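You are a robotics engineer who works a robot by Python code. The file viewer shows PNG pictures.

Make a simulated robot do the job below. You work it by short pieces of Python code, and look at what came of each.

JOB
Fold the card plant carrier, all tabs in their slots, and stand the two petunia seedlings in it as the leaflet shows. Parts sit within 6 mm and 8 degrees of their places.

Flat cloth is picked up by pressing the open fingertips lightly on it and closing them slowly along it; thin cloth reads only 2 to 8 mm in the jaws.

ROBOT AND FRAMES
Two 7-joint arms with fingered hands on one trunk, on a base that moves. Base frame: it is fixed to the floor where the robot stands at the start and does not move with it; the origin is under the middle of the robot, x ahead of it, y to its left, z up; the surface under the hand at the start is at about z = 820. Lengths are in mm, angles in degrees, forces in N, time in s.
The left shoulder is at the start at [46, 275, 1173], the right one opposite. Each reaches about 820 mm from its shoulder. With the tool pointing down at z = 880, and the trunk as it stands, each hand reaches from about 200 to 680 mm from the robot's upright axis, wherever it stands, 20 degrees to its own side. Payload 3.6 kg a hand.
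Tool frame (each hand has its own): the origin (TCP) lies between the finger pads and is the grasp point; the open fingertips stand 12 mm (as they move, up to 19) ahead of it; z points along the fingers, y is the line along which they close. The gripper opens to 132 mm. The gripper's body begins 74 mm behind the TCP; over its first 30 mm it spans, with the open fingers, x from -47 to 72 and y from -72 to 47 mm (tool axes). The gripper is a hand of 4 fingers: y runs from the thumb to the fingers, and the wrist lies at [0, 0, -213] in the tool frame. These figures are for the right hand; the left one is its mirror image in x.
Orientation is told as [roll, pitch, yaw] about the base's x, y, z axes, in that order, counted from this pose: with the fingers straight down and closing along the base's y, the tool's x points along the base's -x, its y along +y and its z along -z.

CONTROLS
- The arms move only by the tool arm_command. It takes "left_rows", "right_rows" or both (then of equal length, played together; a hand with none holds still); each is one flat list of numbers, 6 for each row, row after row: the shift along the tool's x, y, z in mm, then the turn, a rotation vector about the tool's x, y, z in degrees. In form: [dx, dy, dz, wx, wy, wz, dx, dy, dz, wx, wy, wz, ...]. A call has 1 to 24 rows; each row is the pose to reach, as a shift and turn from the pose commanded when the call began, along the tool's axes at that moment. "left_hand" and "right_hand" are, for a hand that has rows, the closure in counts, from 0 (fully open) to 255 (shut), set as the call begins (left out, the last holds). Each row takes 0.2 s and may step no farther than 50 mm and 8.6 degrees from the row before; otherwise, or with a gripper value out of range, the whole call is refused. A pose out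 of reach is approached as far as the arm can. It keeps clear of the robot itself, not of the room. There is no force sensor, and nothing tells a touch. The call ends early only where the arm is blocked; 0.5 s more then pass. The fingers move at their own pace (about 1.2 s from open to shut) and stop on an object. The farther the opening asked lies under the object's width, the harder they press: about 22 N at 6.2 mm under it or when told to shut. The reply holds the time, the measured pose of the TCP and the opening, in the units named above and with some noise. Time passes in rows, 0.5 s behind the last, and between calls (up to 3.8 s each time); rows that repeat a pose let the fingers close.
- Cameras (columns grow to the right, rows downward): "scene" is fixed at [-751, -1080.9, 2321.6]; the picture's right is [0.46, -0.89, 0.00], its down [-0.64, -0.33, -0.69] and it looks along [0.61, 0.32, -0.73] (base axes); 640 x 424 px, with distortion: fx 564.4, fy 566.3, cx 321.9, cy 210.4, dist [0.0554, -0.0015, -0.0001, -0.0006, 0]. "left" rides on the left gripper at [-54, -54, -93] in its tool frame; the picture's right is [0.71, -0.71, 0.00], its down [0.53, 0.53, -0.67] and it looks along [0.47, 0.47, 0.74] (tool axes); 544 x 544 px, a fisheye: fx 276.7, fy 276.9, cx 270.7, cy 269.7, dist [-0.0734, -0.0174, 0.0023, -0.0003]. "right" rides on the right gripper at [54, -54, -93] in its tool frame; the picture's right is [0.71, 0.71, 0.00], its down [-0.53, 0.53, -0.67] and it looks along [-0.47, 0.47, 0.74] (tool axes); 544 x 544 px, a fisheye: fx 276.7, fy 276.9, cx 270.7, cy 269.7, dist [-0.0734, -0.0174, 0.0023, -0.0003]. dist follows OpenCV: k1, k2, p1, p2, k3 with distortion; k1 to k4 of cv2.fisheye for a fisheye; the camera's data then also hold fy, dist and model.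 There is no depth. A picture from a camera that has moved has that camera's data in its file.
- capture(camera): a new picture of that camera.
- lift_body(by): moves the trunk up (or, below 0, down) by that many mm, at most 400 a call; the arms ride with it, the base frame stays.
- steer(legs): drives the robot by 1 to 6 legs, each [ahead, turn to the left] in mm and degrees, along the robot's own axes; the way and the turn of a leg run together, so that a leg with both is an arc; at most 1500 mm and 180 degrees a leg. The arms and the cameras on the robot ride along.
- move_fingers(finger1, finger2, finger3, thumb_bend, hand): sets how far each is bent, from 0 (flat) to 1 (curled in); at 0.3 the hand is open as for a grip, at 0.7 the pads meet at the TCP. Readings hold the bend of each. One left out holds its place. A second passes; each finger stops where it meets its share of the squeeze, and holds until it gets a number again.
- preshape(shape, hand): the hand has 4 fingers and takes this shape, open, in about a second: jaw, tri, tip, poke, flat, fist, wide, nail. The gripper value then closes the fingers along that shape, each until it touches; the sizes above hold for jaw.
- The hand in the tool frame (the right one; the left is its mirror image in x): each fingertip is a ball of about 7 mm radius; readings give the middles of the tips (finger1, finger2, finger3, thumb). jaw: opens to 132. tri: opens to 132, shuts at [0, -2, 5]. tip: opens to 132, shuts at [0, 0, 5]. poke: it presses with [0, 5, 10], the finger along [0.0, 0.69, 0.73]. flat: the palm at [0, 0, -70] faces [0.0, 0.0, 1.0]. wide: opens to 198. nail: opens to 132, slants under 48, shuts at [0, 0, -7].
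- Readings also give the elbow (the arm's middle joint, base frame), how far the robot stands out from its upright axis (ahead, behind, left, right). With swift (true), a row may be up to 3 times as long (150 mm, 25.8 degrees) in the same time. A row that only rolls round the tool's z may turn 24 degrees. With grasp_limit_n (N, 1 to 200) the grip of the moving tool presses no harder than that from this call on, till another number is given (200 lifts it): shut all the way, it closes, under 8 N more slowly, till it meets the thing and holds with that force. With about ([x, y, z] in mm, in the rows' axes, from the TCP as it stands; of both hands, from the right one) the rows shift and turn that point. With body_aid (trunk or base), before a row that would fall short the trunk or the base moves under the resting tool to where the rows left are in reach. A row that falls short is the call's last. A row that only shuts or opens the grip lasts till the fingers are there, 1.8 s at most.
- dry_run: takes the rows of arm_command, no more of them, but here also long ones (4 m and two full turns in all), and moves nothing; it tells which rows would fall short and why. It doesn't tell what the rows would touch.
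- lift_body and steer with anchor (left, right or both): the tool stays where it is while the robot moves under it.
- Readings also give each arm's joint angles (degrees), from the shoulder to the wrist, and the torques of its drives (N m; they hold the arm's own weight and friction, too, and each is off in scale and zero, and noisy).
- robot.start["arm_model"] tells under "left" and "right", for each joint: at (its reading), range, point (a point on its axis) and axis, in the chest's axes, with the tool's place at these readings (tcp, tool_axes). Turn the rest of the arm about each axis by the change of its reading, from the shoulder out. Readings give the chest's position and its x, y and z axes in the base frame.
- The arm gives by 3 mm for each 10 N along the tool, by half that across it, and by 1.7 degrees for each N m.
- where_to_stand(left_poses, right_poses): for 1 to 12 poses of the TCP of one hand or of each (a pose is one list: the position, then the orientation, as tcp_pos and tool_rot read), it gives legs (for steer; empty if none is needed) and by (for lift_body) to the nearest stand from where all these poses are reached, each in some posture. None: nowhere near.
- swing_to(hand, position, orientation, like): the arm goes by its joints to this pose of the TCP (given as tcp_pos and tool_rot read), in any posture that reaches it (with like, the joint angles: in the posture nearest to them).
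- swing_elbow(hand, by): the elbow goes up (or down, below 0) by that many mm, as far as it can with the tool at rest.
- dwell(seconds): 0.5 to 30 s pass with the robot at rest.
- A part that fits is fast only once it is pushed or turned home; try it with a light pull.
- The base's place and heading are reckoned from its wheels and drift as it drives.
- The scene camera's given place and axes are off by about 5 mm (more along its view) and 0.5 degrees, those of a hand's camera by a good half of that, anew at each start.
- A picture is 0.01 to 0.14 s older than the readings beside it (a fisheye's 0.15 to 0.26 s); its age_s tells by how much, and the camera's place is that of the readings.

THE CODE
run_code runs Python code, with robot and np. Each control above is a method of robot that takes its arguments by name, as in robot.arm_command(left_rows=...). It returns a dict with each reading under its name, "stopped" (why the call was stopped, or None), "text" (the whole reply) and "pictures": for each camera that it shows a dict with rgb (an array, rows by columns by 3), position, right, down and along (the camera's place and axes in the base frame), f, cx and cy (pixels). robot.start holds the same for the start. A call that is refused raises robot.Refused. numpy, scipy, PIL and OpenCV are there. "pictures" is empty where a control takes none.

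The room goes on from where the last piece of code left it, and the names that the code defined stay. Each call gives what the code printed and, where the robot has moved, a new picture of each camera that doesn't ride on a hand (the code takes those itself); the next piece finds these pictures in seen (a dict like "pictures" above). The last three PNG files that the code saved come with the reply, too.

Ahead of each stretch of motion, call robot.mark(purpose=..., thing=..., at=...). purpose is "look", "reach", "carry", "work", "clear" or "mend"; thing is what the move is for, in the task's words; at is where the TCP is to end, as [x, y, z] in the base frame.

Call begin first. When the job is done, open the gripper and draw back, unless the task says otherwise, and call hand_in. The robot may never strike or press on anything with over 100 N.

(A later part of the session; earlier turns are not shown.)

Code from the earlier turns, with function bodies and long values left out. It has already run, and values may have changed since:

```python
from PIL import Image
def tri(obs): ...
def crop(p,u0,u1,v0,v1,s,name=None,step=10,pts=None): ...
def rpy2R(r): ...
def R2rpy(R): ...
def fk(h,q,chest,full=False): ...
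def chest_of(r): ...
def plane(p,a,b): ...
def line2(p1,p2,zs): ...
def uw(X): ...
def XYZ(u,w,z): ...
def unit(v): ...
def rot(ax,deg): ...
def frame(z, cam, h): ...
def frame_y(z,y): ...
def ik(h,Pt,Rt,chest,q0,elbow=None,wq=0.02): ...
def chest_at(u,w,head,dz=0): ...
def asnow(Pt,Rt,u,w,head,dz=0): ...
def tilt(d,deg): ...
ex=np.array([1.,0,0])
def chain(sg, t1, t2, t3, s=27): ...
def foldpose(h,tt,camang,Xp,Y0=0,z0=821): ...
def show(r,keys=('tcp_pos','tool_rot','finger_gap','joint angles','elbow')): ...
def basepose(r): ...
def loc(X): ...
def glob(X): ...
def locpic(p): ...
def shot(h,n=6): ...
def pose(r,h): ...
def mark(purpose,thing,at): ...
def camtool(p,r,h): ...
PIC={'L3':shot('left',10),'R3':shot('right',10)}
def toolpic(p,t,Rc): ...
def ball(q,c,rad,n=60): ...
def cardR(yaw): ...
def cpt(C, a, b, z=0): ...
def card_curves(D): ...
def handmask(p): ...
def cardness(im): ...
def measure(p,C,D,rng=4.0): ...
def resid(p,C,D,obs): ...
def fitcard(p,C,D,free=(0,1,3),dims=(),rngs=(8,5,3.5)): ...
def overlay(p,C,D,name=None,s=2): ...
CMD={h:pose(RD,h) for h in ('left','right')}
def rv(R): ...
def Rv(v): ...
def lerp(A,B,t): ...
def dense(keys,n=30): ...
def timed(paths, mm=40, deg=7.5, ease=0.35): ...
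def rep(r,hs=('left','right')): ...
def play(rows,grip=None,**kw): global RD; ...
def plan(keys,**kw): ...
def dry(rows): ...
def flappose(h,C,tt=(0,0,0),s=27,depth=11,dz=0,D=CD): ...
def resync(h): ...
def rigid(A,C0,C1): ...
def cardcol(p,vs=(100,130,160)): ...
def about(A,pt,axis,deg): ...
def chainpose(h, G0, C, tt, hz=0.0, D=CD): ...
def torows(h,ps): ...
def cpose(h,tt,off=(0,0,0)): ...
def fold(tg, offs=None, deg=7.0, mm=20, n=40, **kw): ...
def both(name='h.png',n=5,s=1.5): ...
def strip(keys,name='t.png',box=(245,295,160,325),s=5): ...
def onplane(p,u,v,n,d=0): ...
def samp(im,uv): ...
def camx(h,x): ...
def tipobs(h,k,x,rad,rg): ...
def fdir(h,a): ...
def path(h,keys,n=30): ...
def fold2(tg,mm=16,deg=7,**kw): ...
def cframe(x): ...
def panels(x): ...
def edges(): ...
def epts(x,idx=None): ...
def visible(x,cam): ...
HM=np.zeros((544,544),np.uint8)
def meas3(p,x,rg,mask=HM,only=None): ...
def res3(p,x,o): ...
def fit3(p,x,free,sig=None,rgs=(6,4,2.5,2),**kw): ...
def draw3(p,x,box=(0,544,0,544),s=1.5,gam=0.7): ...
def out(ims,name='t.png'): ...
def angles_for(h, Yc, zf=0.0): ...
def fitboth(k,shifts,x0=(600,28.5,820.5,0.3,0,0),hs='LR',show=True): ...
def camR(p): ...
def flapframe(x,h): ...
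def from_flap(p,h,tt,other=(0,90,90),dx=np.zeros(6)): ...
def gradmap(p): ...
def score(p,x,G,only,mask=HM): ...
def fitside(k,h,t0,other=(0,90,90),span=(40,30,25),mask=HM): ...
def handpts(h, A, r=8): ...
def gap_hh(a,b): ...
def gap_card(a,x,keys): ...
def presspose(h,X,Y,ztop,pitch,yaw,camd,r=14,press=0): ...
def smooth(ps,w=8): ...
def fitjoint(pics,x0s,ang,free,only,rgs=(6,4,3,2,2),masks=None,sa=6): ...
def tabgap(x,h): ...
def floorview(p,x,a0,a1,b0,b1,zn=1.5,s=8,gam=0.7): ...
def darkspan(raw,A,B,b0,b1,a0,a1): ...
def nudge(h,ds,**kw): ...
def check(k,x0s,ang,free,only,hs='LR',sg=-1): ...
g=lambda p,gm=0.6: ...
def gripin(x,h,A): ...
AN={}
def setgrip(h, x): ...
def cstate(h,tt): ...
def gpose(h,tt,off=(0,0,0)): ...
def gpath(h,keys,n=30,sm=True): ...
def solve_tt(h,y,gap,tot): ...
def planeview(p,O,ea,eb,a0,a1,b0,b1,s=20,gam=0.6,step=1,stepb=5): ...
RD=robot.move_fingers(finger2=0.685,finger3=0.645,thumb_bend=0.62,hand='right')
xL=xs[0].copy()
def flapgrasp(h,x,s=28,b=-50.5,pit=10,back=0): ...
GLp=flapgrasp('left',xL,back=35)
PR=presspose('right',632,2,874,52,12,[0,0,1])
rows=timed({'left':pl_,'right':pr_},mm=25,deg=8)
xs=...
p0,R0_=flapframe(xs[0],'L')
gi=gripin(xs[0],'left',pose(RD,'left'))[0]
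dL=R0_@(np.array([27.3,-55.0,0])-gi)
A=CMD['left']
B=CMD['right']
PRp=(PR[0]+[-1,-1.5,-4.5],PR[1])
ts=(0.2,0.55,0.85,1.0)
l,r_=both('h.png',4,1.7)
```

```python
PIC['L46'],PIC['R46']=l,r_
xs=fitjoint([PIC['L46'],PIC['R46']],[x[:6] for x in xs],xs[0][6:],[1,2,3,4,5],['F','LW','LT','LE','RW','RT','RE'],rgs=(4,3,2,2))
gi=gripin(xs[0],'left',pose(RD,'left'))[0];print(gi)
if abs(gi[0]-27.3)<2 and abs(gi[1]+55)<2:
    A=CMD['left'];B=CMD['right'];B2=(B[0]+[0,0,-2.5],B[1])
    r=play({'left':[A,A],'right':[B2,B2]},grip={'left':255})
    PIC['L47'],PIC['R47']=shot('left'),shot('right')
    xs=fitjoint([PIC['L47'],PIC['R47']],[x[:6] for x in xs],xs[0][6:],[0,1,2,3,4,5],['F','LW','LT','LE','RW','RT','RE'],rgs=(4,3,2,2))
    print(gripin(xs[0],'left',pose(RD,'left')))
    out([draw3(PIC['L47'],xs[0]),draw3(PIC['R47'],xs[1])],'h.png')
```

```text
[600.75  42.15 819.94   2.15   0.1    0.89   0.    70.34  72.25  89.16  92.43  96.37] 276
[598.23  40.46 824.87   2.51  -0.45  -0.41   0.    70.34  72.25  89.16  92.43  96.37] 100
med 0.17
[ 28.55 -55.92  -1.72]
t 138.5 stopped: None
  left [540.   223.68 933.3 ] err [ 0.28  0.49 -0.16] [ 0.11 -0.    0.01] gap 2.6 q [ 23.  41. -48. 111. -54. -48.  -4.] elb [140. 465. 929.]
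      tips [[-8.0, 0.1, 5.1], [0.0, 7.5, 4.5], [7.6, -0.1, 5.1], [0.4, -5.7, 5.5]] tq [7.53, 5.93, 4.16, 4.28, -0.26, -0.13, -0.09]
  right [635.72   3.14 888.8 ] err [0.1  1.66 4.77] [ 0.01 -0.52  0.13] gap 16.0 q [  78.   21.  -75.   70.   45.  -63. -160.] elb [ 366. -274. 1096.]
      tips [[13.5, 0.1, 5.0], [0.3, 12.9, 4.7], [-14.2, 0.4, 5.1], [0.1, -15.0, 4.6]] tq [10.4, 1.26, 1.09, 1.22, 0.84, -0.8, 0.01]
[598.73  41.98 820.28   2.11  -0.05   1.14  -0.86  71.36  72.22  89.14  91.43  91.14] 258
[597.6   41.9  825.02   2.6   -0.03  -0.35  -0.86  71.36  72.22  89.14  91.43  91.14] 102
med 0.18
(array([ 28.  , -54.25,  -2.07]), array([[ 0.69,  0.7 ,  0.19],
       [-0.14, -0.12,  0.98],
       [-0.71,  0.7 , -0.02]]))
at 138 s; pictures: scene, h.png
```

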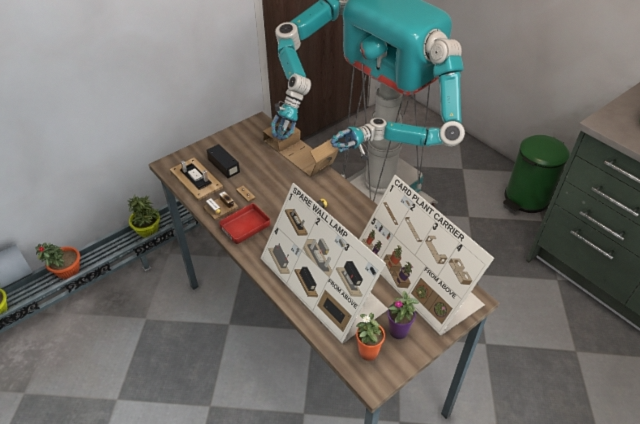

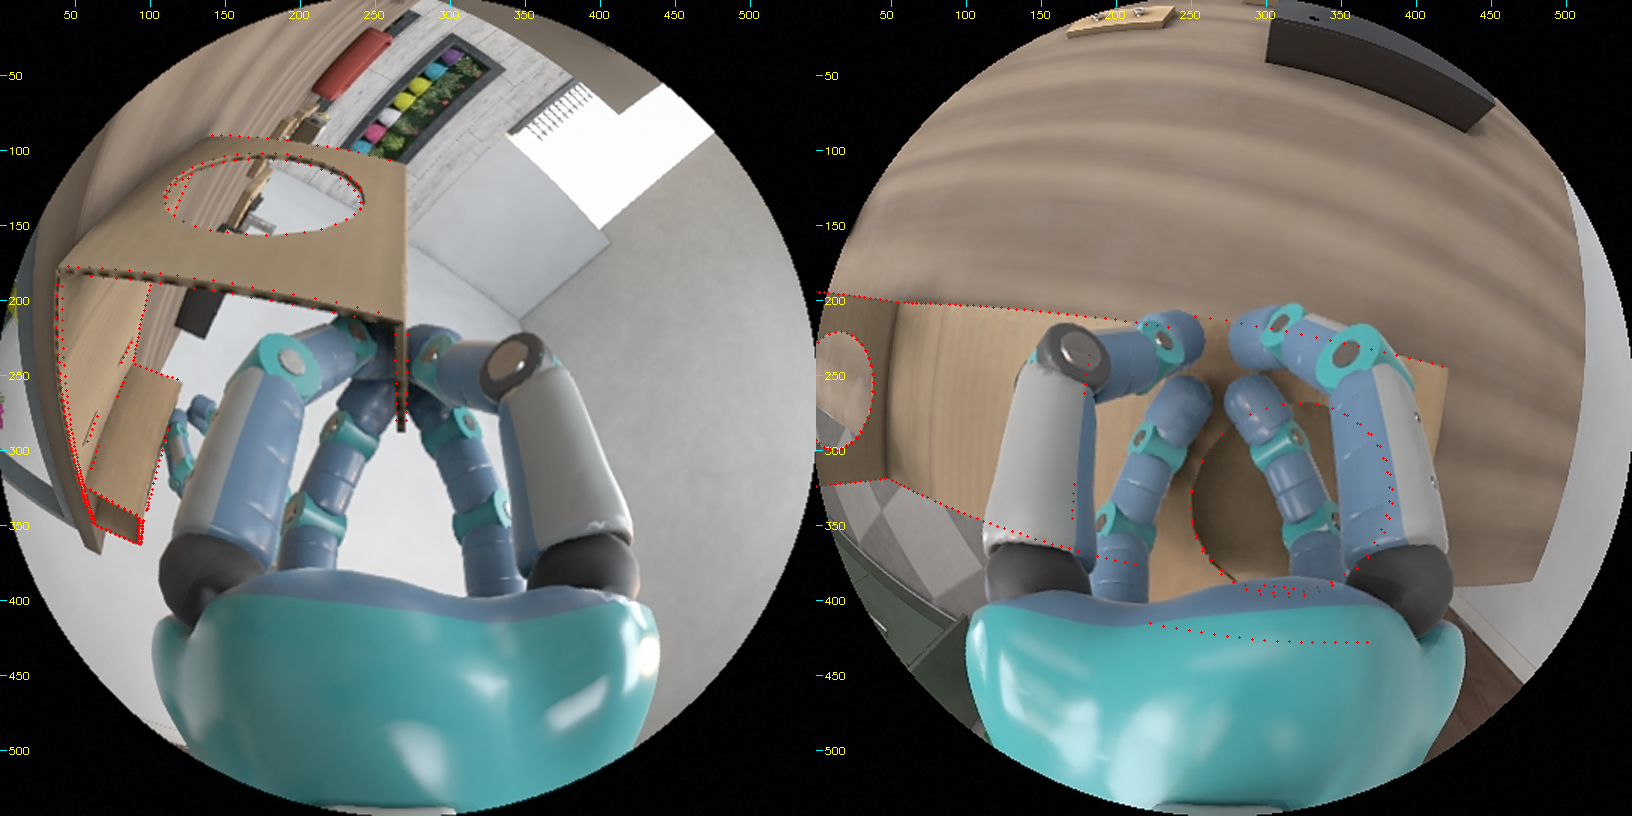

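```python
x=xs[0].copy();x[6]=0;x[7]=70.5;setgrip('left',x)
HR=handpts('right',pose(RD,'right'),14)
def wingpts(y,H_):
    pn,eb=panels(y);pts=[]
    for k in 'WTE':
        p,d,n,L=pn[H_+k]
        for s_ in np.linspace(0,L,8): pts.append(p+s_*d)
    return np.array(pts),np.full(len(pts),1.5)
def rpt(tt):
    A=gpose('left',tt);y=cstate('left',tt);hp=handpts('left',A,8)
    print(np.round(tt),A[0].round(0),'tab',np.round(tabgap(y,'L'),1),'floor',round(gap_card(hp,y,['F']),1),'top',round(gap_card(hp,y,['LT']),1),'Rtube',round(gap_card(hp,y,['RT','RE']),1),'hands',round(gap_hh(hp,HR)),'Rhand-wing',round(gap_card(HR,y,['LT','LE']),1),'wing-tube',round(gap_card(wingpts(y,'L'),y,['RT','RE']),1))
for tt in [AN['left'],(0,100,80),(25,122,82),(55,112,85),(90,78,95),(120,50,105),(120,48,110),(124,44,112),(124,44,118),(126,40,112),(126,36,108),(90,86,92),(90,90,90)]: rpt(tt)
```

```text
floor [600.68  41.67 821.34   2.11   0.     0.  ]
[ 0. 70. 72.] [540. 223. 933.] tab [166.4 121.9] floor 95.5 top 5.7 Rtube 176.7 hands 163 Rhand-wing 170.6 wing-tube 141.8
[  0 100  80] [542. 166. 921.] tab [105.8  97. ] floor 72.2 top 4.2 Rtube 125.8 hands 117 Rhand-wing 111.1 wing-tube 134.3
[ 25 122  82] [544. 103. 877.] tab [51.2 37.8] floor 26.7 top 3.8 Rtube 53.8 hands 70 Rhand-wing 70.5 wing-tube 70.5
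[ 55 112  85] [545.  82. 859.] tab [37.7 16.2] floor 12.7 top 3.2 Rtube 36.3 hands 59 Rhand-wing 63.5 wing-tube 57.6
[90 78 95] [546.  58. 865.] tab [17.6 21.5] floor 20.4 top 1.3 Rtube 16.6 hands 39 Rhand-wing 34.5 wing-tube 37.4
[120  50 105] [547.  38. 854.] tab [ 2.  11.2] floor 11.2 top -1.2 Rtube -3.7 hands 39 Rhand-wing 13.2 wing-tube 18.1
[120  48 110] [546.  41. 858.] tab [ 5.2 15. ] floor 13.8 top -2.5 Rtube -2.3 hands 37 Rhand-wing 12.5 wing-tube 19.5
[124  44 112] [547.  39. 856.] tab [ 3.9 13.4] floor 11.8 top -3.0 Rtube -4.5 hands 38 Rhand-wing 10.5 wing-tube 17.0
[124  44 118] [546.  41. 857.] tab [ 8.8 14.5] floor 11.1 top -4.3 Rtube -3.3 hands 38 Rhand-wing 10.6 wing-tube 17.7
[126  40 112] [547.  37. 859.] tab [ 1.6 15.5] floor 14.3 top -3.0 Rtube -4.3 hands 36 Rhand-wing 9.0 wing-tube 16.0
[126  36 108] [547.  35. 865.] tab [-3.2 21.8] floor 22.2 top -2.0 Rtube -2.4 hands 31 Rhand-wing 8.2 wing-tube 16.0
[90 86 92] [546.  59. 851.] tab [19.9  7.4] floor 8.4 top 2.0 Rtube 16.5 hands 46 Rhand-wing 36.4 wing-tube 40.1
[90 90 90] [546.  59. 844.] tab [21.3  0.4] floor 2.4 top 2.3 Rtube 16.4 hands 50 Rhand-wing 38.9 wing-tube 40.4
at 138 s; pictures: none, as the robot has not moved
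```

```python
res_=[]
for c1 in range(112,128,2):
  for c2 in range(36,60,2):
    for c3 in range(96,116,3):
        tt=(c1,c2,c3);A=gpose('left',tt);y=cstate('left',tt);hp=handpts('left',A,7.5)
        gt,gr,gf=gap_card(hp,y,['LT']),gap_card(hp,y,['RT','RE']),gap_card(hp,y,['F'])
        if gt>-2 and gr>-1 and gf>1.5 and tabgap(y,'L')[1]>5:
            r1,r2,r3=c1-36,min(c2+36,86),max(72,c3-36);res_.append((round((90-r1+r2-r3)/3,1),2*r1+r2-r3-180,tt,round(gt,1),round(gr,1),round(gf,1)))
for q in sorted(res_,key=lambda q:q[0]-0.15*q[1])[:14]: print(q)
```

```text
(2.0, -12, (120, 36, 105), np.float64(-1.2), np.float64(-1.0), np.float64(32.6))
(2.7, -10, (120, 38, 105), np.float64(-1.2), np.float64(-1.0), np.float64(30.0))
(3.3, -8, (120, 40, 105), np.float64(-1.2), np.float64(-0.8), np.float64(27.2))
(4.0, -6, (120, 42, 105), np.float64(-1.2), np.float64(-0.6), np.float64(24.3))
(2.7, -16, (118, 36, 96), np.float64(1.0), np.float64(0.1), np.float64(35.6))
(2.7, -16, (118, 36, 99), np.float64(0.3), np.float64(0.2), np.float64(35.6))
(2.7, -16, (118, 36, 102), np.float64(-0.5), np.float64(0.5), np.float64(35.8))
(2.7, -16, (118, 36, 105), np.float64(-1.2), np.float64(1.2), np.float64(36.2))
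(4.7, -4, (120, 44, 105), np.float64(-1.2), np.float64(-0.3), np.float64(21.5))
(3.3, -14, (118, 38, 105), np.float64(-1.2), np.float64(0.3), np.float64(33.4))
(5.3, -2, (120, 46, 105), np.float64(-1.2), np.float64(-0.4), np.float64(18.5))
(4.0, -12, (118, 40, 105), np.float64(-1.2), np.float64(0.3), np.float64(30.8))
(4.7, -10, (118, 42, 105), np.float64(-1.2), np.float64(0.4), np.float64(28.0))
(3.3, -20, (116, 36, 96), np.float64(1.0), np.float64(4.9), np.float64(39.2))
at 138 s; pictures: none, as the robot has not moved
```

```python
keys=[(4,100,77),(27,124,82),(58,110,86),(92,76,98),(119,46,105)]
ps=gpath('left',keys);rows=timed({'left':ps},mm=17,deg=7);print(len(rows['left']));dry(rows)
mark('work','left wall of the carrier',ps[-1][0])
r=play(rows);AN['left']=np.array(keys[-1],float)
PIC['L48'],PIC['R48']=shot('left'),shot('right');ang=xs[0][6:].copy();ang[:3]=AN['left']
xs=fitjoint([PIC['L48'],PIC['R48']],[x[:6] for x in xs],ang,[0,1,2,3,4,5],['F','LW','LT','LE','RW','RT','RE'],rgs=(6,4,3,2,2))
print(gripin(xs[0],'left',pose(RD,'left')),tabgap(xs[0],'L'),tabgap(xs[0],'R'))
out([draw3(PIC['L48'],xs[0]),draw3(PIC['R48'],xs[1])],'h.png')
```

```text
21
every row is in reach
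left fingertips at the last pose, as now bent (base frame): [[932.0, -171.0, 867.0], [934.0, -172.0, 856.0], [938.0, -162.0, 857.0], [936.0, -162.0, 866.0]]
t 143.2 stopped: None
  left [546.67  40.97 860.9 ] err [ 0.16  2.29 -2.51] [-0.34 -0.21  0.51] gap 2.3 q [  58.   16.  -86.   89.  -24.  -86. -120.] elb [295. 305. 985.]
      tips [[-8.0, 0.1, 5.1], [0.0, 7.5, 4.5], [7.6, -0.1, 5.1], [0.4, -5.7, 5.5]] tq [14.41, 0.13, 5.64, 3.63, -1.37, 0.61, -0.41]
[597.34  42.03 825.8    2.06  -1.47   4.31 124.24  40.09 110.9   83.77  98.07  85.09] 143
[592.12  60.49 818.28   2.85   7.11   4.4  124.24  40.09 110.9   83.77  98.07  85.09] 59
med 0.44
(array([ 37.26, -53.17,  -0.43]), array([[ 0.64,  0.76,  0.1 ],
       [-0.06, -0.08,  1.  ],
       [-0.77,  0.64,  0.  ]])) (np.float64(1.2662069869162669), np.float64(18.95182037736166)) (np.float64(-24.193049622346752), np.float64(-3.0247360421158964))
at 143 s; pictures: scene, h.png
```

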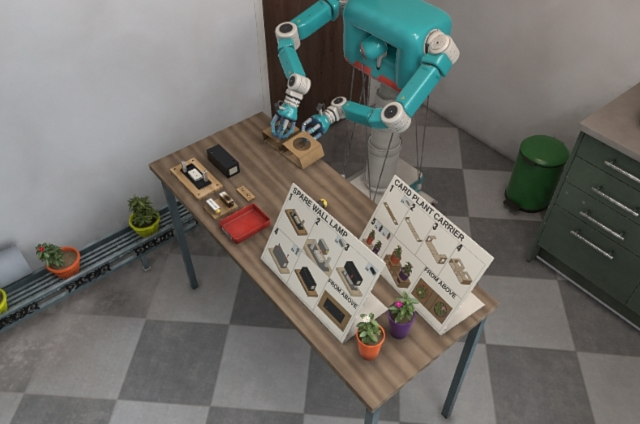

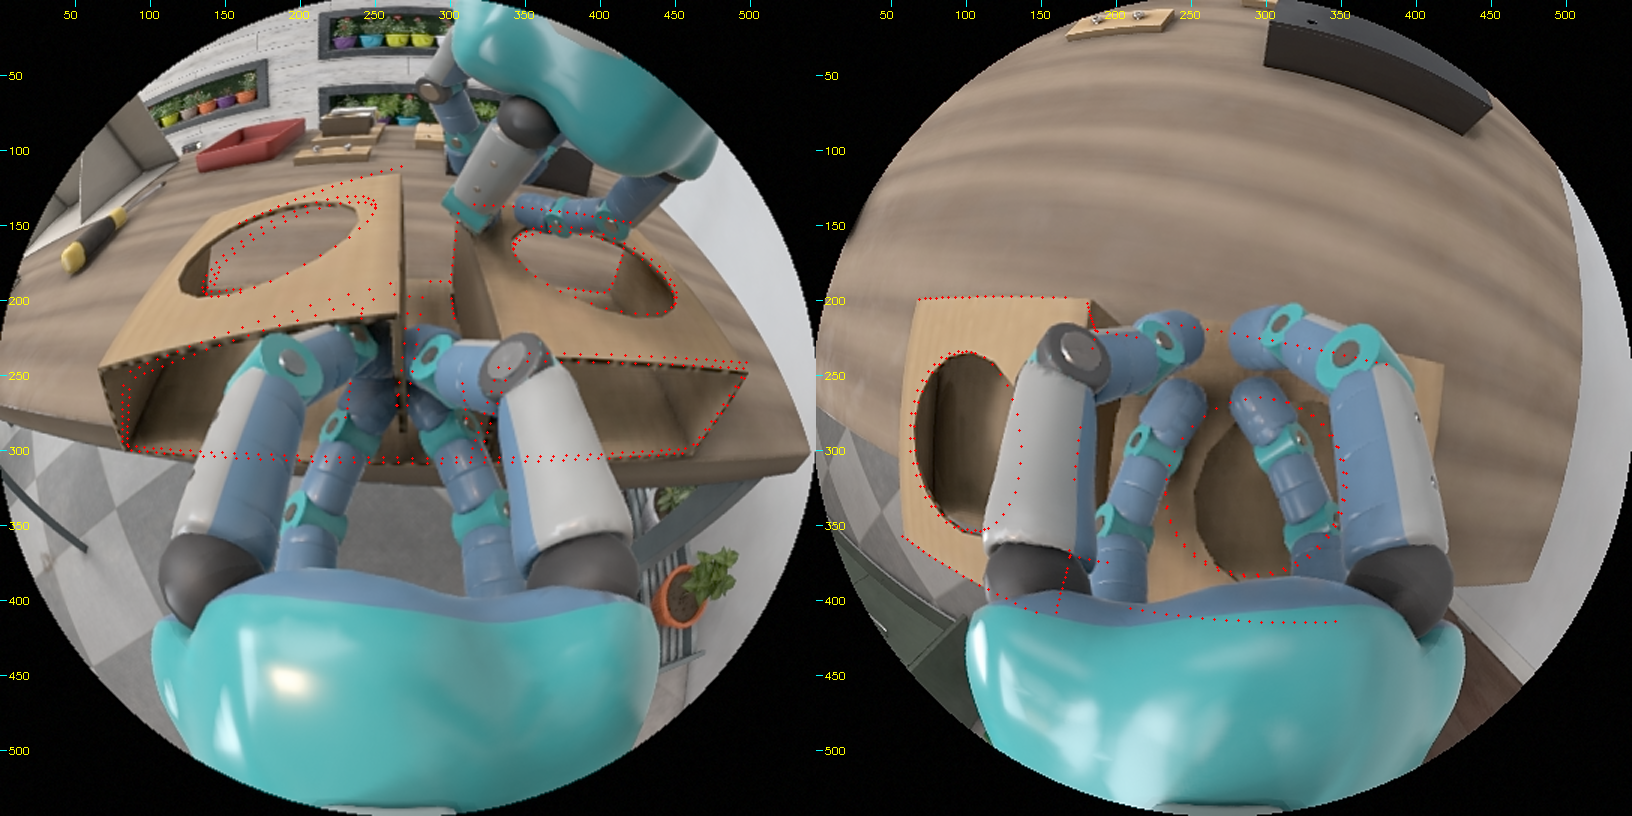

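```python
def multifit(k,x0,cands,only=('F','LW','LT','LE','RW','RT','RE')):
    best=[]
    import io,contextlib
    for dx,a in cands:
        ang=np.r_[a,x0[9:]];xi=x0[:6]+np.r_[dx,np.zeros(6-len(dx))]
        with contextlib.redirect_stdout(io.StringIO()):
            y=fitjoint([PIC[k]],[xi],ang,[0,1,2,3,4,5],list(only),rgs=(5,3,2,2))[0]
        o=meas3(PIC[k],y,2,only=list(only),mask=HM);rr=np.abs(res3(PIC[k],y,o));best.append(((rr<0.6).sum(),y))
    best.sort(key=lambda q:-q[0])
    for n_,y in best[:4]: print(n_,y)
    return best[0][1]
x0=np.r_[599,41,821.5,2,0,0.5,0,0,0,89,91,91.]
y=multifit('L48',x0,[((0,dy),(c1,166-c1+e,104-e)) for dy in (0,-4) for c1 in (104,109,114) for e in (0,4)])
print(gripin(y,'left',pose(RD,'left')),tabgap(y,'L'),tabgap(y,'R'))
xr=np.r_[597.6,41,825,2.6,0,-0.35]
xs=fitjoint([PIC['L48'],PIC['R48']],[y[:6],xr],y[6:],[0,1,2,3,4,5],['F','LW','LT','LE','RW','RT','RE'],rgs=(3,2,2))
out([draw3(PIC['L48'],xs[0]),draw3(PIC['R48'],xs[1])],'h.png')
```

```text
132 [597.29  38.56 825.86   3.49   0.05   2.91 106.64  65.06  95.93  89.23  91.58  90.19]
131 [597.29  38.47 825.87   3.52   0.04   2.94 106.52  65.21  95.93  89.33  91.49  90.23]
128 [597.22  38.34 826.04   3.55  -0.02   3.   106.5   65.28  96.07  89.02  92.19  89.25]
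126 [597.16  38.   826.05   3.7    0.08   3.08 106.27  65.5   99.43  89.76  91.4   90.08]
(array([ 29.99, -52.09,  -1.27]), array([[ 0.72,  0.69,  0.12],
       [-0.1 , -0.08,  0.99],
       [-0.69,  0.72, -0.01]])) (np.float64(6.04030348225246), np.float64(12.774795692730649)) (np.float64(-22.824952063617783), np.float64(-1.0115999772425557))
[597.27  38.49 825.9    3.52   0.02   2.94 106.6   65.09  96.    88.99  91.99  89.64] 191
[596.32  38.5  825.81   3.65  -0.45   0.98 106.6   65.09  96.    88.99  91.99  89.64] 72
med 0.27
at 143 s; pictures: h.png
```

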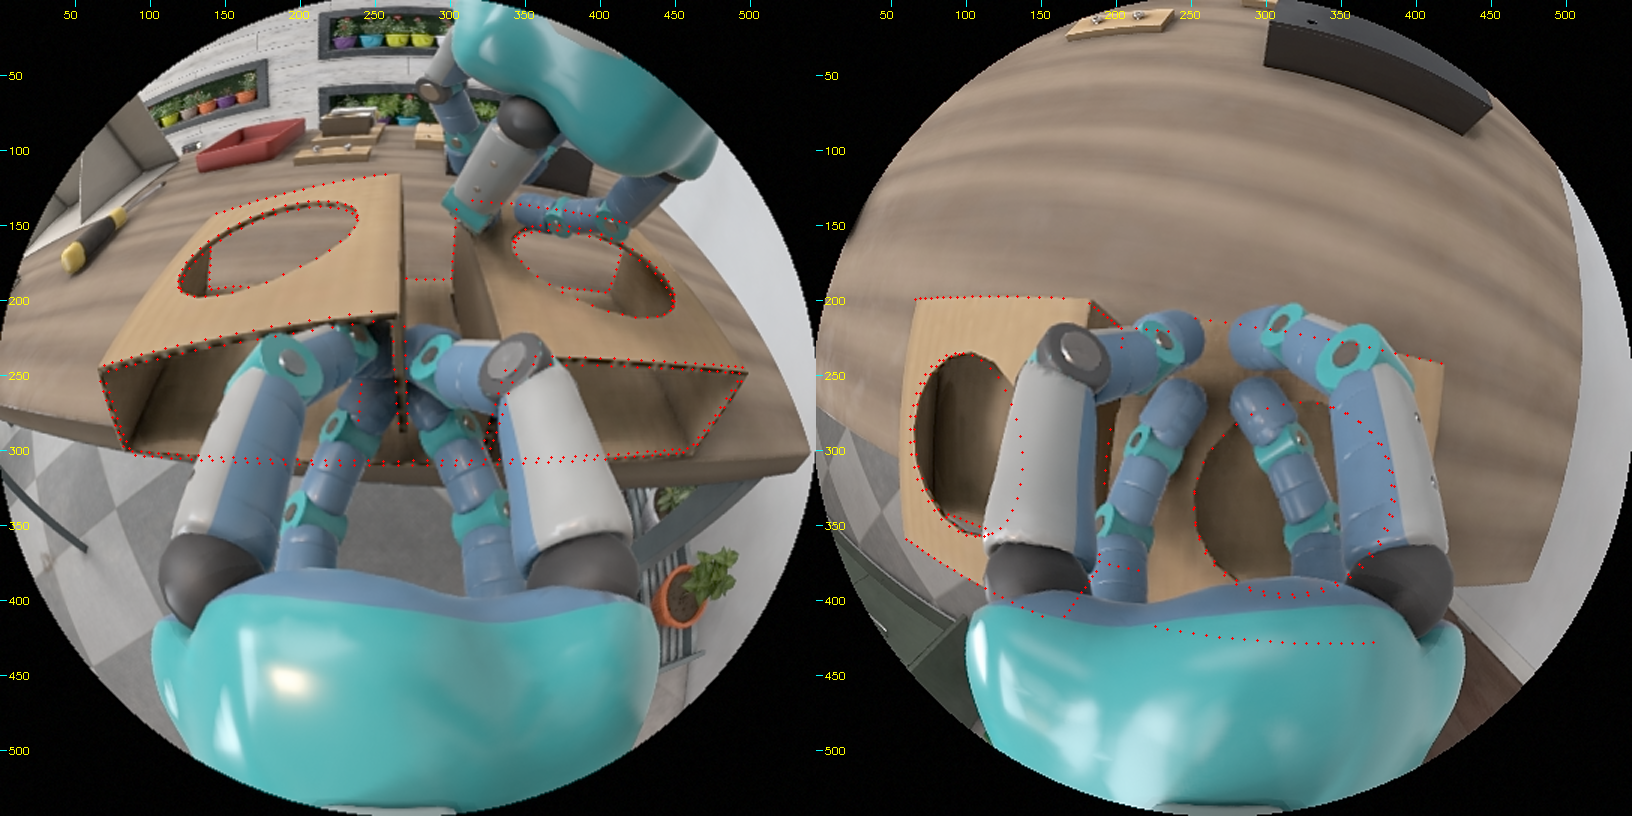

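```python
rep(RD)
hp=handpts('left',pose(RD,'left'),7.5);y=xs[0]
print('tube',gap_card(hp,y,['RT','RE']),'top',gap_card(hp,y,['LT']))
out([crop(g(PIC['R47'],0.7),150,450,180,420,3),crop(g(PIC['R48'],0.7),150,450,180,420,3)])
Image.fromarray(crop(g(PIC['L48'],0.6),220,380,160,330,6)).save('h.png')
```

```text
t 143.2 stopped: None
  left [546.67  40.97 860.9 ] err [ 0.16  2.29 -2.51] [-0.34 -0.21  0.51] gap 2.3 q [  58.   16.  -86.   89.  -24.  -86. -120.] elb [295. 305. 985.]
      tips [[-8.0, 0.1, 5.1], [0.0, 7.5, 4.5], [7.6, -0.1, 5.1], [0.4, -5.7, 5.5]] tq [14.41, 0.13, 5.64, 3.63, -1.37, 0.61, -0.41]
  right [637.35   2.64 892.7 ] err [1.73 1.16 8.67] [ 0.08 -0.58  0.07] gap 16.1 q [  78.   21.  -75.   71.   45.  -63. -160.] elb [ 364. -279. 1099.]
      tips [[13.5, 0.1, 5.0], [0.0, 14.4, 5.8], [-14.7, -0.7, 4.5], [0.1, -15.0, 4.6]] tq [7.73, 0.09, 0.04, 1.49, 1.33, -0.75, 0.03]
tube 3.964910379298809 top 1.8519027058785067
at 143 s; pictures: t.png, h.png
```

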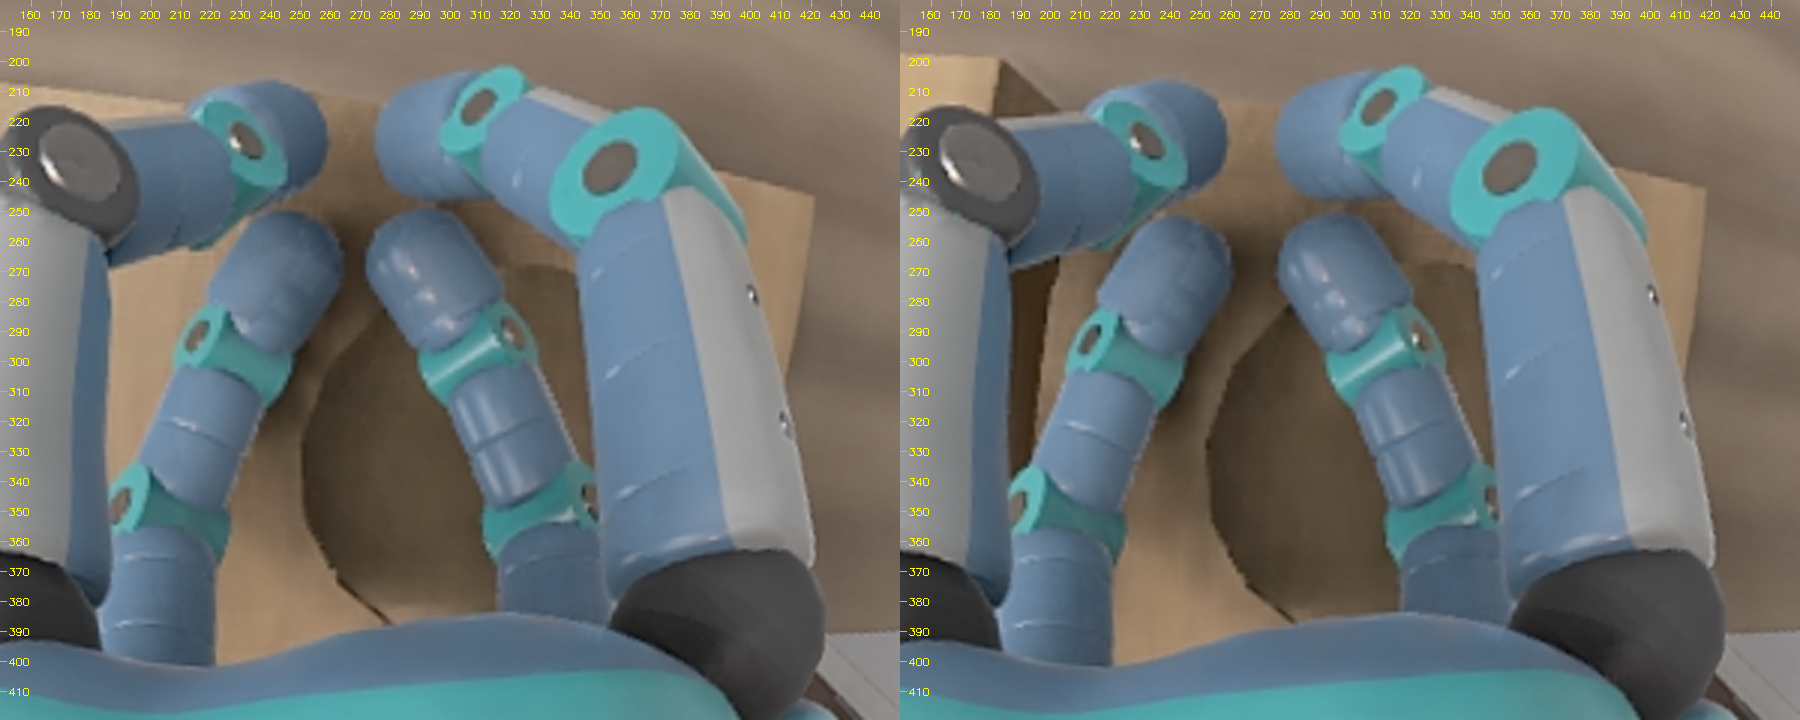

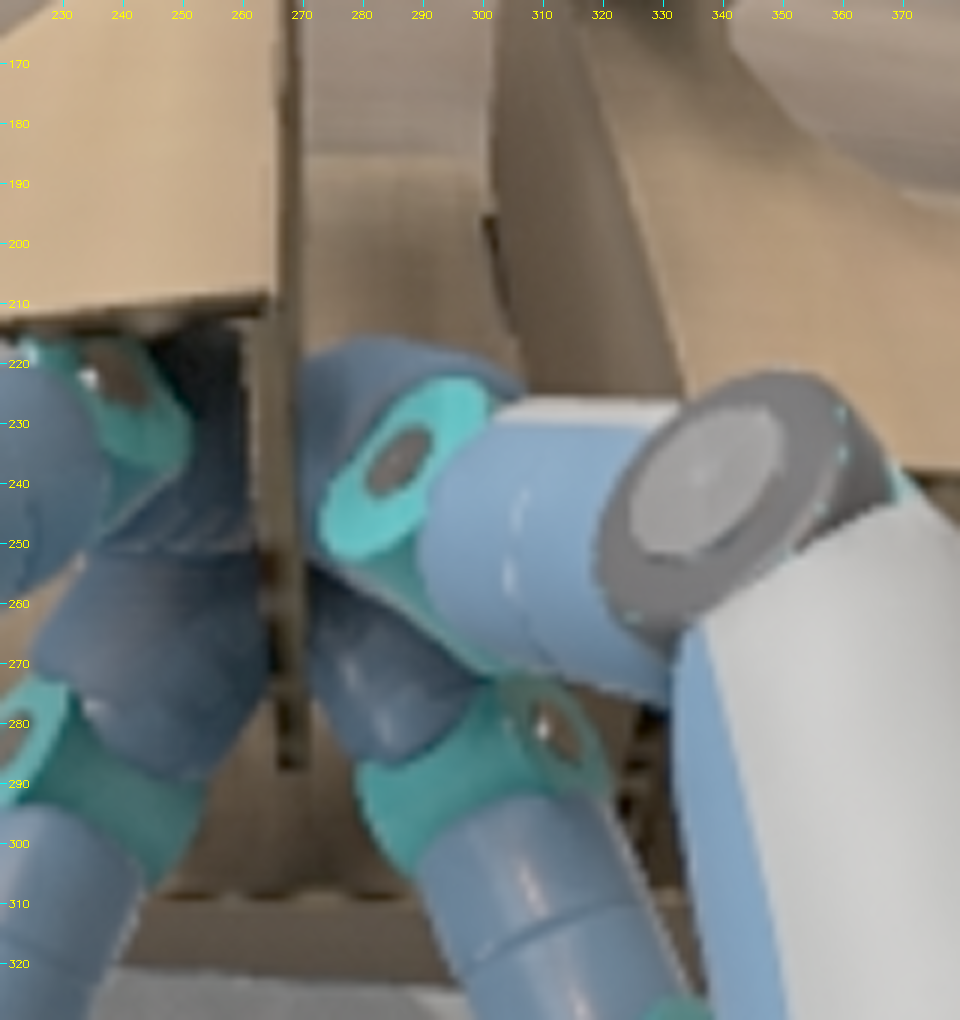

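```python
A=CMD['left'];c=A[0]+5*A[1][:,2];B=about(A,c,ex,8);B=(B[0]+[0,-5.5,0],B[1])
Am=pose(RD,'left');Bm=about(Am,Am[0]+5*Am[1][:,2],ex,8);Bm=(Bm[0]+[0,-4.5,0],Bm[1]);print(gap_card(handpts('left',Bm,7.5),xs[0],['RT','RE']))
mark('work','left wall of the carrier',B[0])
r=play({'left':[lerp(A,B,0.5),B]});rep(RD,['right'])
PIC['L49'],PIC['R49']=shot('left'),shot('right')
x0=xs[0].copy()
y=multifit('L49',x0,[((0,dy,1),(c1,172-c1+e,103-e)) for dy in (0,-2) for c1 in (111,116) for e in (0,3)])
xs=fitjoint([PIC['L49'],PIC['R49']],[y[:6],xs[1][:6]],y[6:],[0,1,2,3,4,5],['F','LW','LT','LE','RW','RT','RE'],rgs=(4,3,2,2))
print(gripin(xs[0],'left',pose(RD,'left')),tabgap(xs[0],'L'),tabgap(xs[0],'R'))
out([draw3(PIC['L49'],xs[0]),draw3(PIC['R49'],xs[1])],'h.png')
```

```text
-2.499413813052077
t 144.1 stopped: None
  left [545.    35.78 859.2 ] err [-1.51  2.73 -4.17] [-0.36 -0.16  0.63] gap 2.7 q [  60.   14.  -88.   87.  -22.  -89. -126.] elb [299. 289. 991.]
      tips [[-8.0, 0.1, 5.1], [0.0, 7.5, 4.5], [7.6, -0.1, 5.1], [0.4, -5.7, 5.5]] tq [15.13, 0.33, 5.81, 3.79, -1.67, 0.73, -0.51]
t 144.1 stopped: None
  right [638.63   1.28 893.  ] err [ 3.01 -0.2   8.97] [ 0.02 -0.79  0.02] gap 16.3 q [  78.   21.  -75.   71.   45.  -63. -160.] elb [ 364. -279. 1099.]
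      tips [[13.5, 0.1, 5.0], [0.5, 15.2, 5.1], [-14.0, 0.0, 4.6], [0.1, -15.0, 4.6]] tq [6.88, -0.66, -0.38, 1.95, 1.55, -0.65, 0.13]
129 [594.73  38.52 829.22   4.05   0.64   4.79 115.74  56.86 100.94  87.1   92.19  91.1 ]
128 [594.59  37.09 829.42   3.96   0.34   4.78 114.2   58.86  96.65  89.34  90.84  91.11]
126 [594.94  38.54 829.47   4.06   0.48   4.72 115.78  57.02 100.79  87.55  92.79  90.91]
125 [595.32  38.13 829.22   4.37   0.5    4.81 115.05  57.88 101.05  87.8   92.4   91.34]
[595.07  38.43 828.77   4.14   0.78   4.7  115.2   57.41 100.75  86.31  91.62  91.22] 183
[594.43  39.21 826.16   4.6    0.67   5.25 115.2   57.41 100.75  86.31  91.62  91.22] 70
med 0.24
(array([ 31.87, -52.45,  -1.32]), array([[ 0.74,  0.67,  0.08],
       [-0.07, -0.05,  1.  ],
       [-0.67,  0.74, -0.01]])) (np.float64(3.6640452781225026), np.float64(8.573670840971952)) (np.float64(-23.873110424727766), np.float64(3.911911423541528))
at 144 s; pictures: scene, h.png
```

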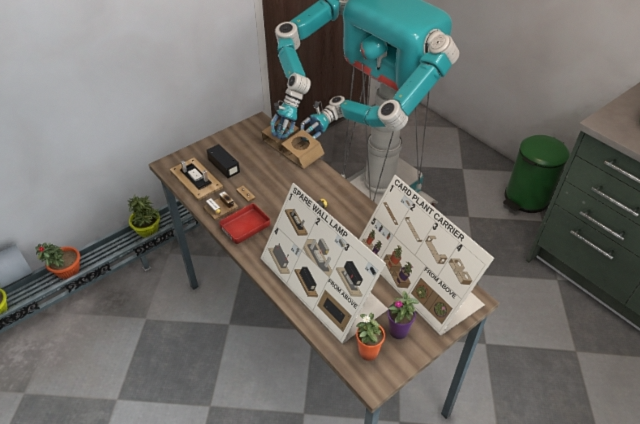

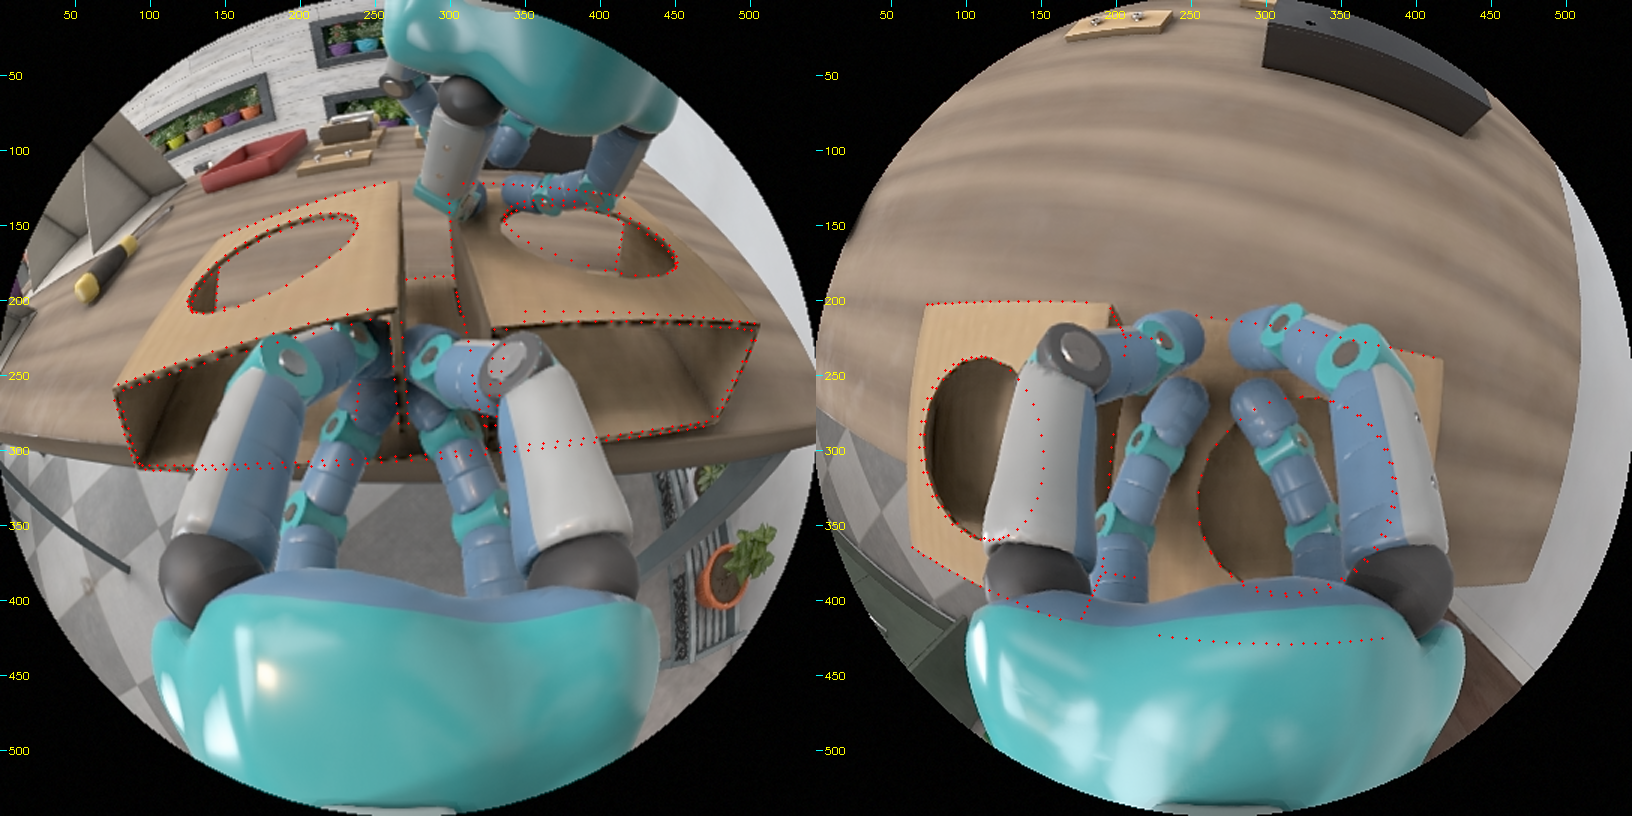

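```python
A=CMD['left'];c=A[0]+5*A[1][:,2];B=about(A,c,ex,-4.5);B=(np.array([546.3,57.2,851.5]),B[1])
M=lerp(A,B,0.5);M=(M[0]+[0,0,3],M[1])
rows=timed({'left':smooth(dense([A,M,B],20),6)},mm=10,deg=5);print(len(rows['left']))
mark('work','left tabs over their slots',B[0])
r=play(rows);rep(RD,['right'])
PIC['L50'],PIC['R50']=shot('left',8),shot('right',8)
x0=np.r_[597,39,823,3.5,0,1.5,0,0,0,89,91,91.]
y=multifit('L50',x0,[((0,dy,0),(c1,176-c1+e,94-e)) for dy in (0,3) for c1 in (87,92) for e in (0,3)])
xs=fitjoint([PIC['L50'],PIC['R50']],[y[:6],np.r_[597,40,825,3,0,0]],y[6:],[0,1,2,3,4,5],['F','LW','LT','LE','RW','RT','RE'],rgs=(4,3,2,2))
print(gripin(xs[0],'left',pose(RD,'left')),tabgap(xs[0],'L'),tabgap(xs[0],'R'))
out([draw3(PIC['L50'],xs[0]),draw3(PIC['R50'],xs[1])],'h.png')
out([floorview(PIC[h+'50'],x,-35,35,-62,60,s=7)[0] for h,x in zip('LR',xs)])
```

```text
5
t 145.6 stopped: None
  left [544.81  57.74 850.8 ] err [-1.49  0.54 -0.7 ] [-0.07 -0.69 -0.02] gap 2.3 q [  58.   18.  -88.   89.  -24.  -86. -121.] elb [290. 316. 986.]
      tips [[-7.5, -0.1, 4.8], [0.0, 7.5, 4.5], [7.6, -0.1, 5.1], [0.4, -5.7, 5.5]] tq [11.53, 3.52, 4.96, 2.36, -0.52, -0.25, -0.06]
t 145.6 stopped: None
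  right [634.69   3.38 889.3 ] err [-0.93  1.9   5.27] [-0.06 -0.46 -0.02] gap 16.0 q [  78.   21.  -75.   71.   45.  -63. -160.] elb [ 366. -276. 1097.]
      tips [[13.5, 0.1, 5.0], [-0.6, 15.6, 6.2], [-15.0, 0.4, 5.1], [0.1, -15.0, 4.6]] tq [8.8, 1.42, 0.58, 0.35, 0.7, -0.61, 0.01]
145 [598.9   43.1  825.36   1.49  -0.79   0.96  97.8   79.33  99.97  85.53  94.17  88.82]
144 [598.95  41.98 825.26   1.53  -0.8    0.92  96.22  80.98  96.01  86.73  92.94  88.79]
136 [598.84  42.59 825.2    1.54  -0.23   1.84  96.38  80.83  99.33  86.22  94.2   88.49]
129 [598.56  41.44 825.81   1.39  -1.03   0.98  95.96  81.46  95.9   89.01  92.45  89.2 ]
[598.98  43.34 825.44   1.37  -0.86   0.89  97.97  79.26  98.29  85.43  94.31  88.84] 198
[597.74  42.79 824.05   1.91   0.05   0.71  97.97  79.26  98.29  85.43  94.31  88.84] 82
med 0.24
(array([ 29.54, -54.21,  -2.01]), array([[ 0.67,  0.72,  0.15],
       [-0.09, -0.11,  0.99],
       [-0.73,  0.68,  0.01]])) (np.float64(19.10460485664503), np.float64(4.975482718829018)) (np.float64(-24.09016852827647), np.float64(0.7211852476132674))
at 146 s; pictures: scene, h.png, t.png
```

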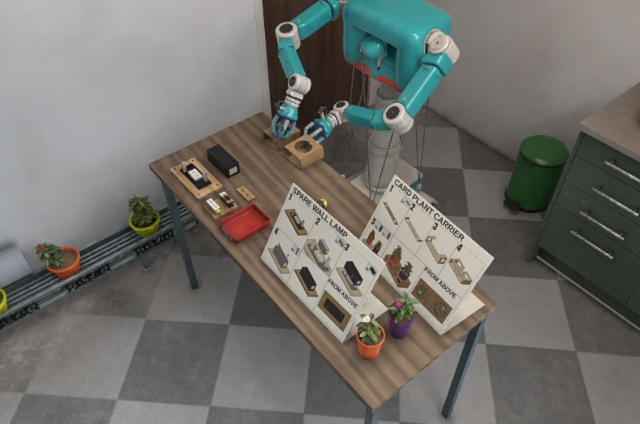

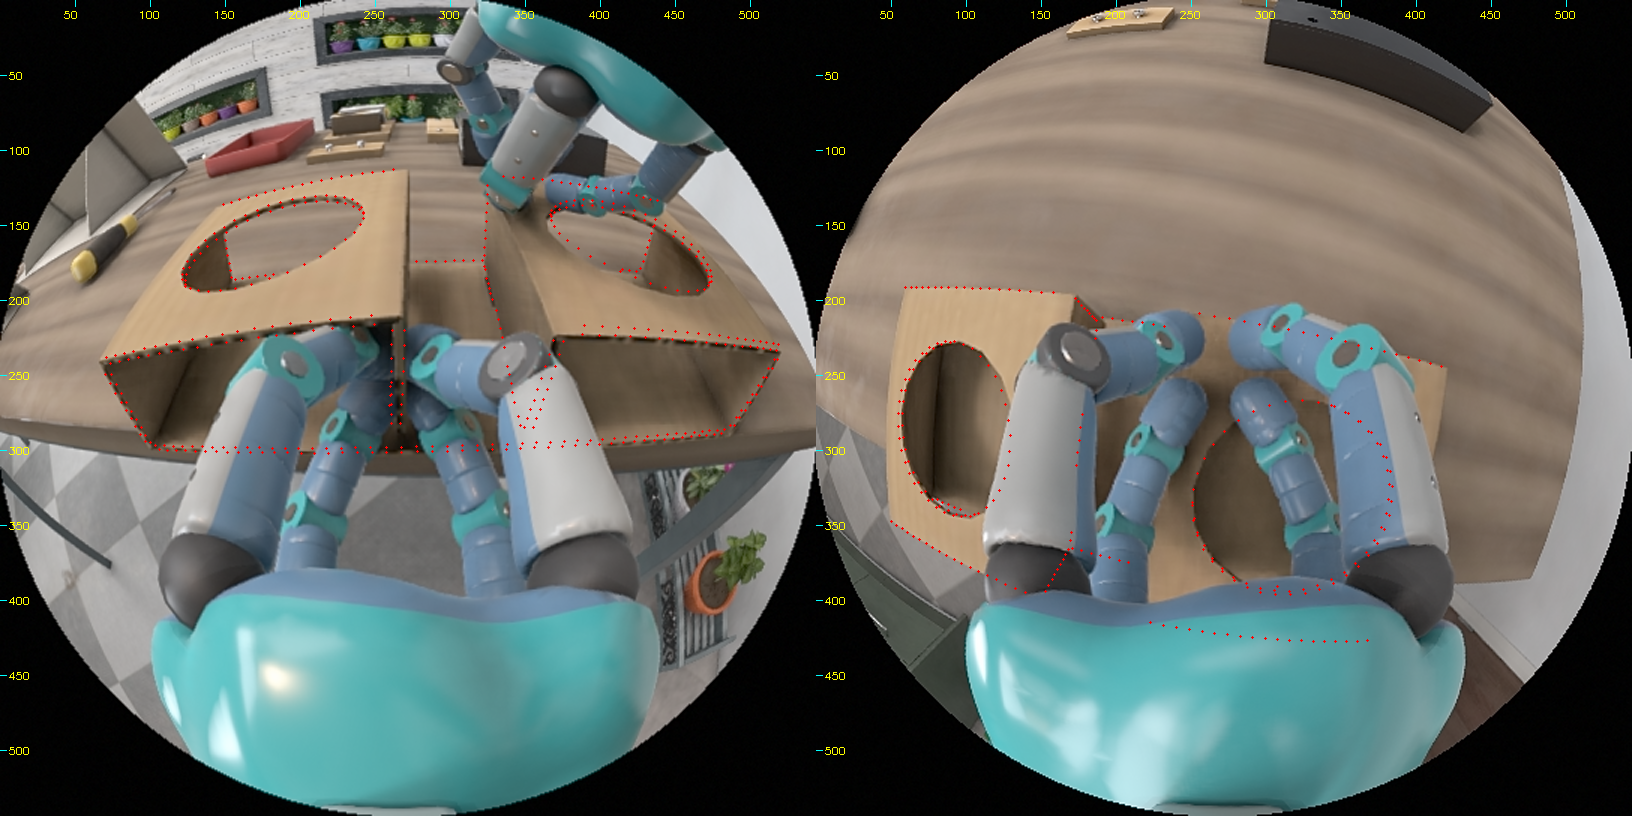

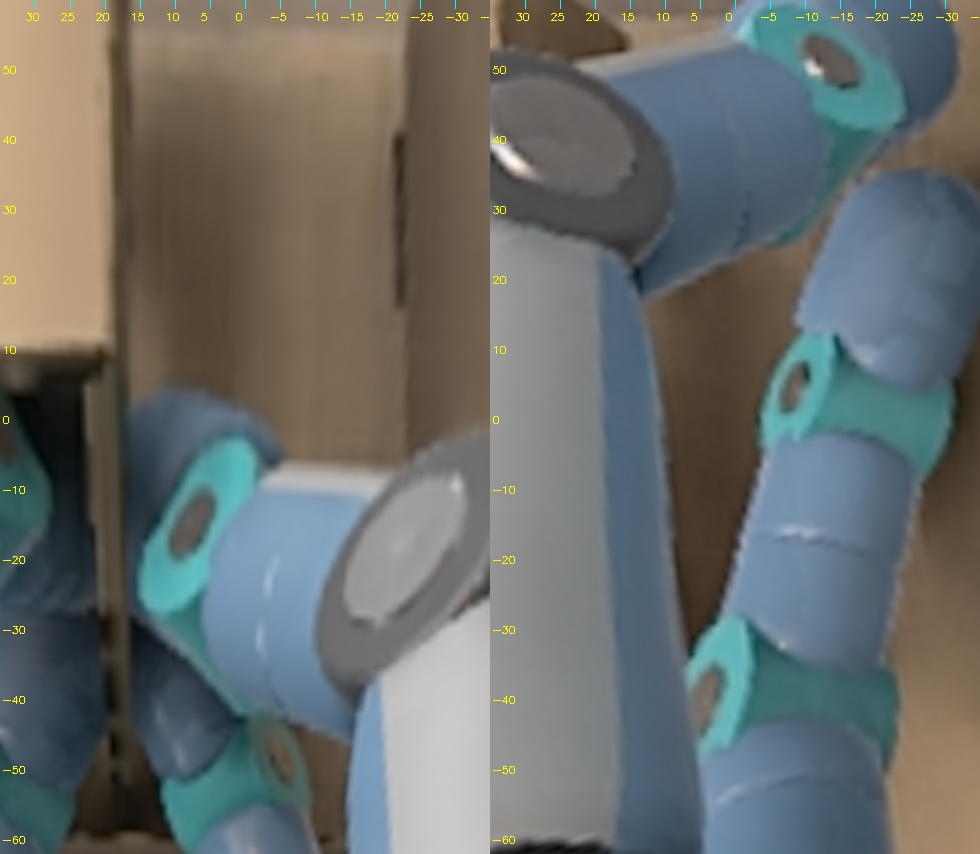

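```python
A=CMD['left'];c=A[0]+[5,1.5,-19];B=about(A,c,ex,-4.2);B=(B[0]+[0,3.3,-1.0],B[1])
mark('work','left tabs into their slots',B[0]+[0,0,-5])
r=play({'left':[B]})
def chkL(k,free=(0,1,2,3,4,5)):
    global xs
    PIC['L'+k],PIC['R'+k]=shot('left',10),shot('right',6)
    xs=fitjoint([PIC['L'+k],PIC['R'+k]],[x[:6] for x in xs],xs[0][6:],list(free),['F','LW','LT','LE','RW','RT','RE'],rgs=(4,3,2,2))
    print(gripin(xs[0],'left',pose(RD,'left'))[0],np.round(tabgap(xs[0],'L'),1),np.round(tabgap(xs[0],'R'),1))
    out([floorview(PIC['L'+k],xs[0],-35,35,-62,60,s=7,gam=0.5)[0],crop(g(PIC['L'+k],0.5),215,337,150,321,5)[:854]])
xs[0][6:9]=[93,85,92];chkL('51')
out([draw3(PIC['L51'],xs[0]),draw3(PIC['R51'],xs[1])],'h.png')
```

```text
t 146.4 stopped: None
  left [545.68  62.5  850.4 ] err [-0.62  0.61 -0.16] [-0.08 -0.52  0.07] gap 2.8 q [  57.   19.  -88.   90.  -25.  -85. -118.] elb [293. 325. 982.]
      tips [[-7.5, -0.1, 4.8], [0.0, 7.5, 4.5], [7.6, -0.1, 5.1], [0.4, -5.7, 5.5]] tq [10.74, 3.83, 5.02, 2.36, -0.42, -0.44, -0.01]
[598.43  43.81 825.11   0.98  -0.47   1.04  92.57  84.46  89.5   85.87  94.8   88.56] 188
[598.67  45.75 820.09   1.85   2.39   0.04  92.57  84.46  89.5   85.87  94.8   88.56] 92
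med 0.25
[ 30.56 -52.88   2.04] [16.3  5.6] [-24.3  -0.9]
at 146 s; pictures: scene, t.png, h.png
```

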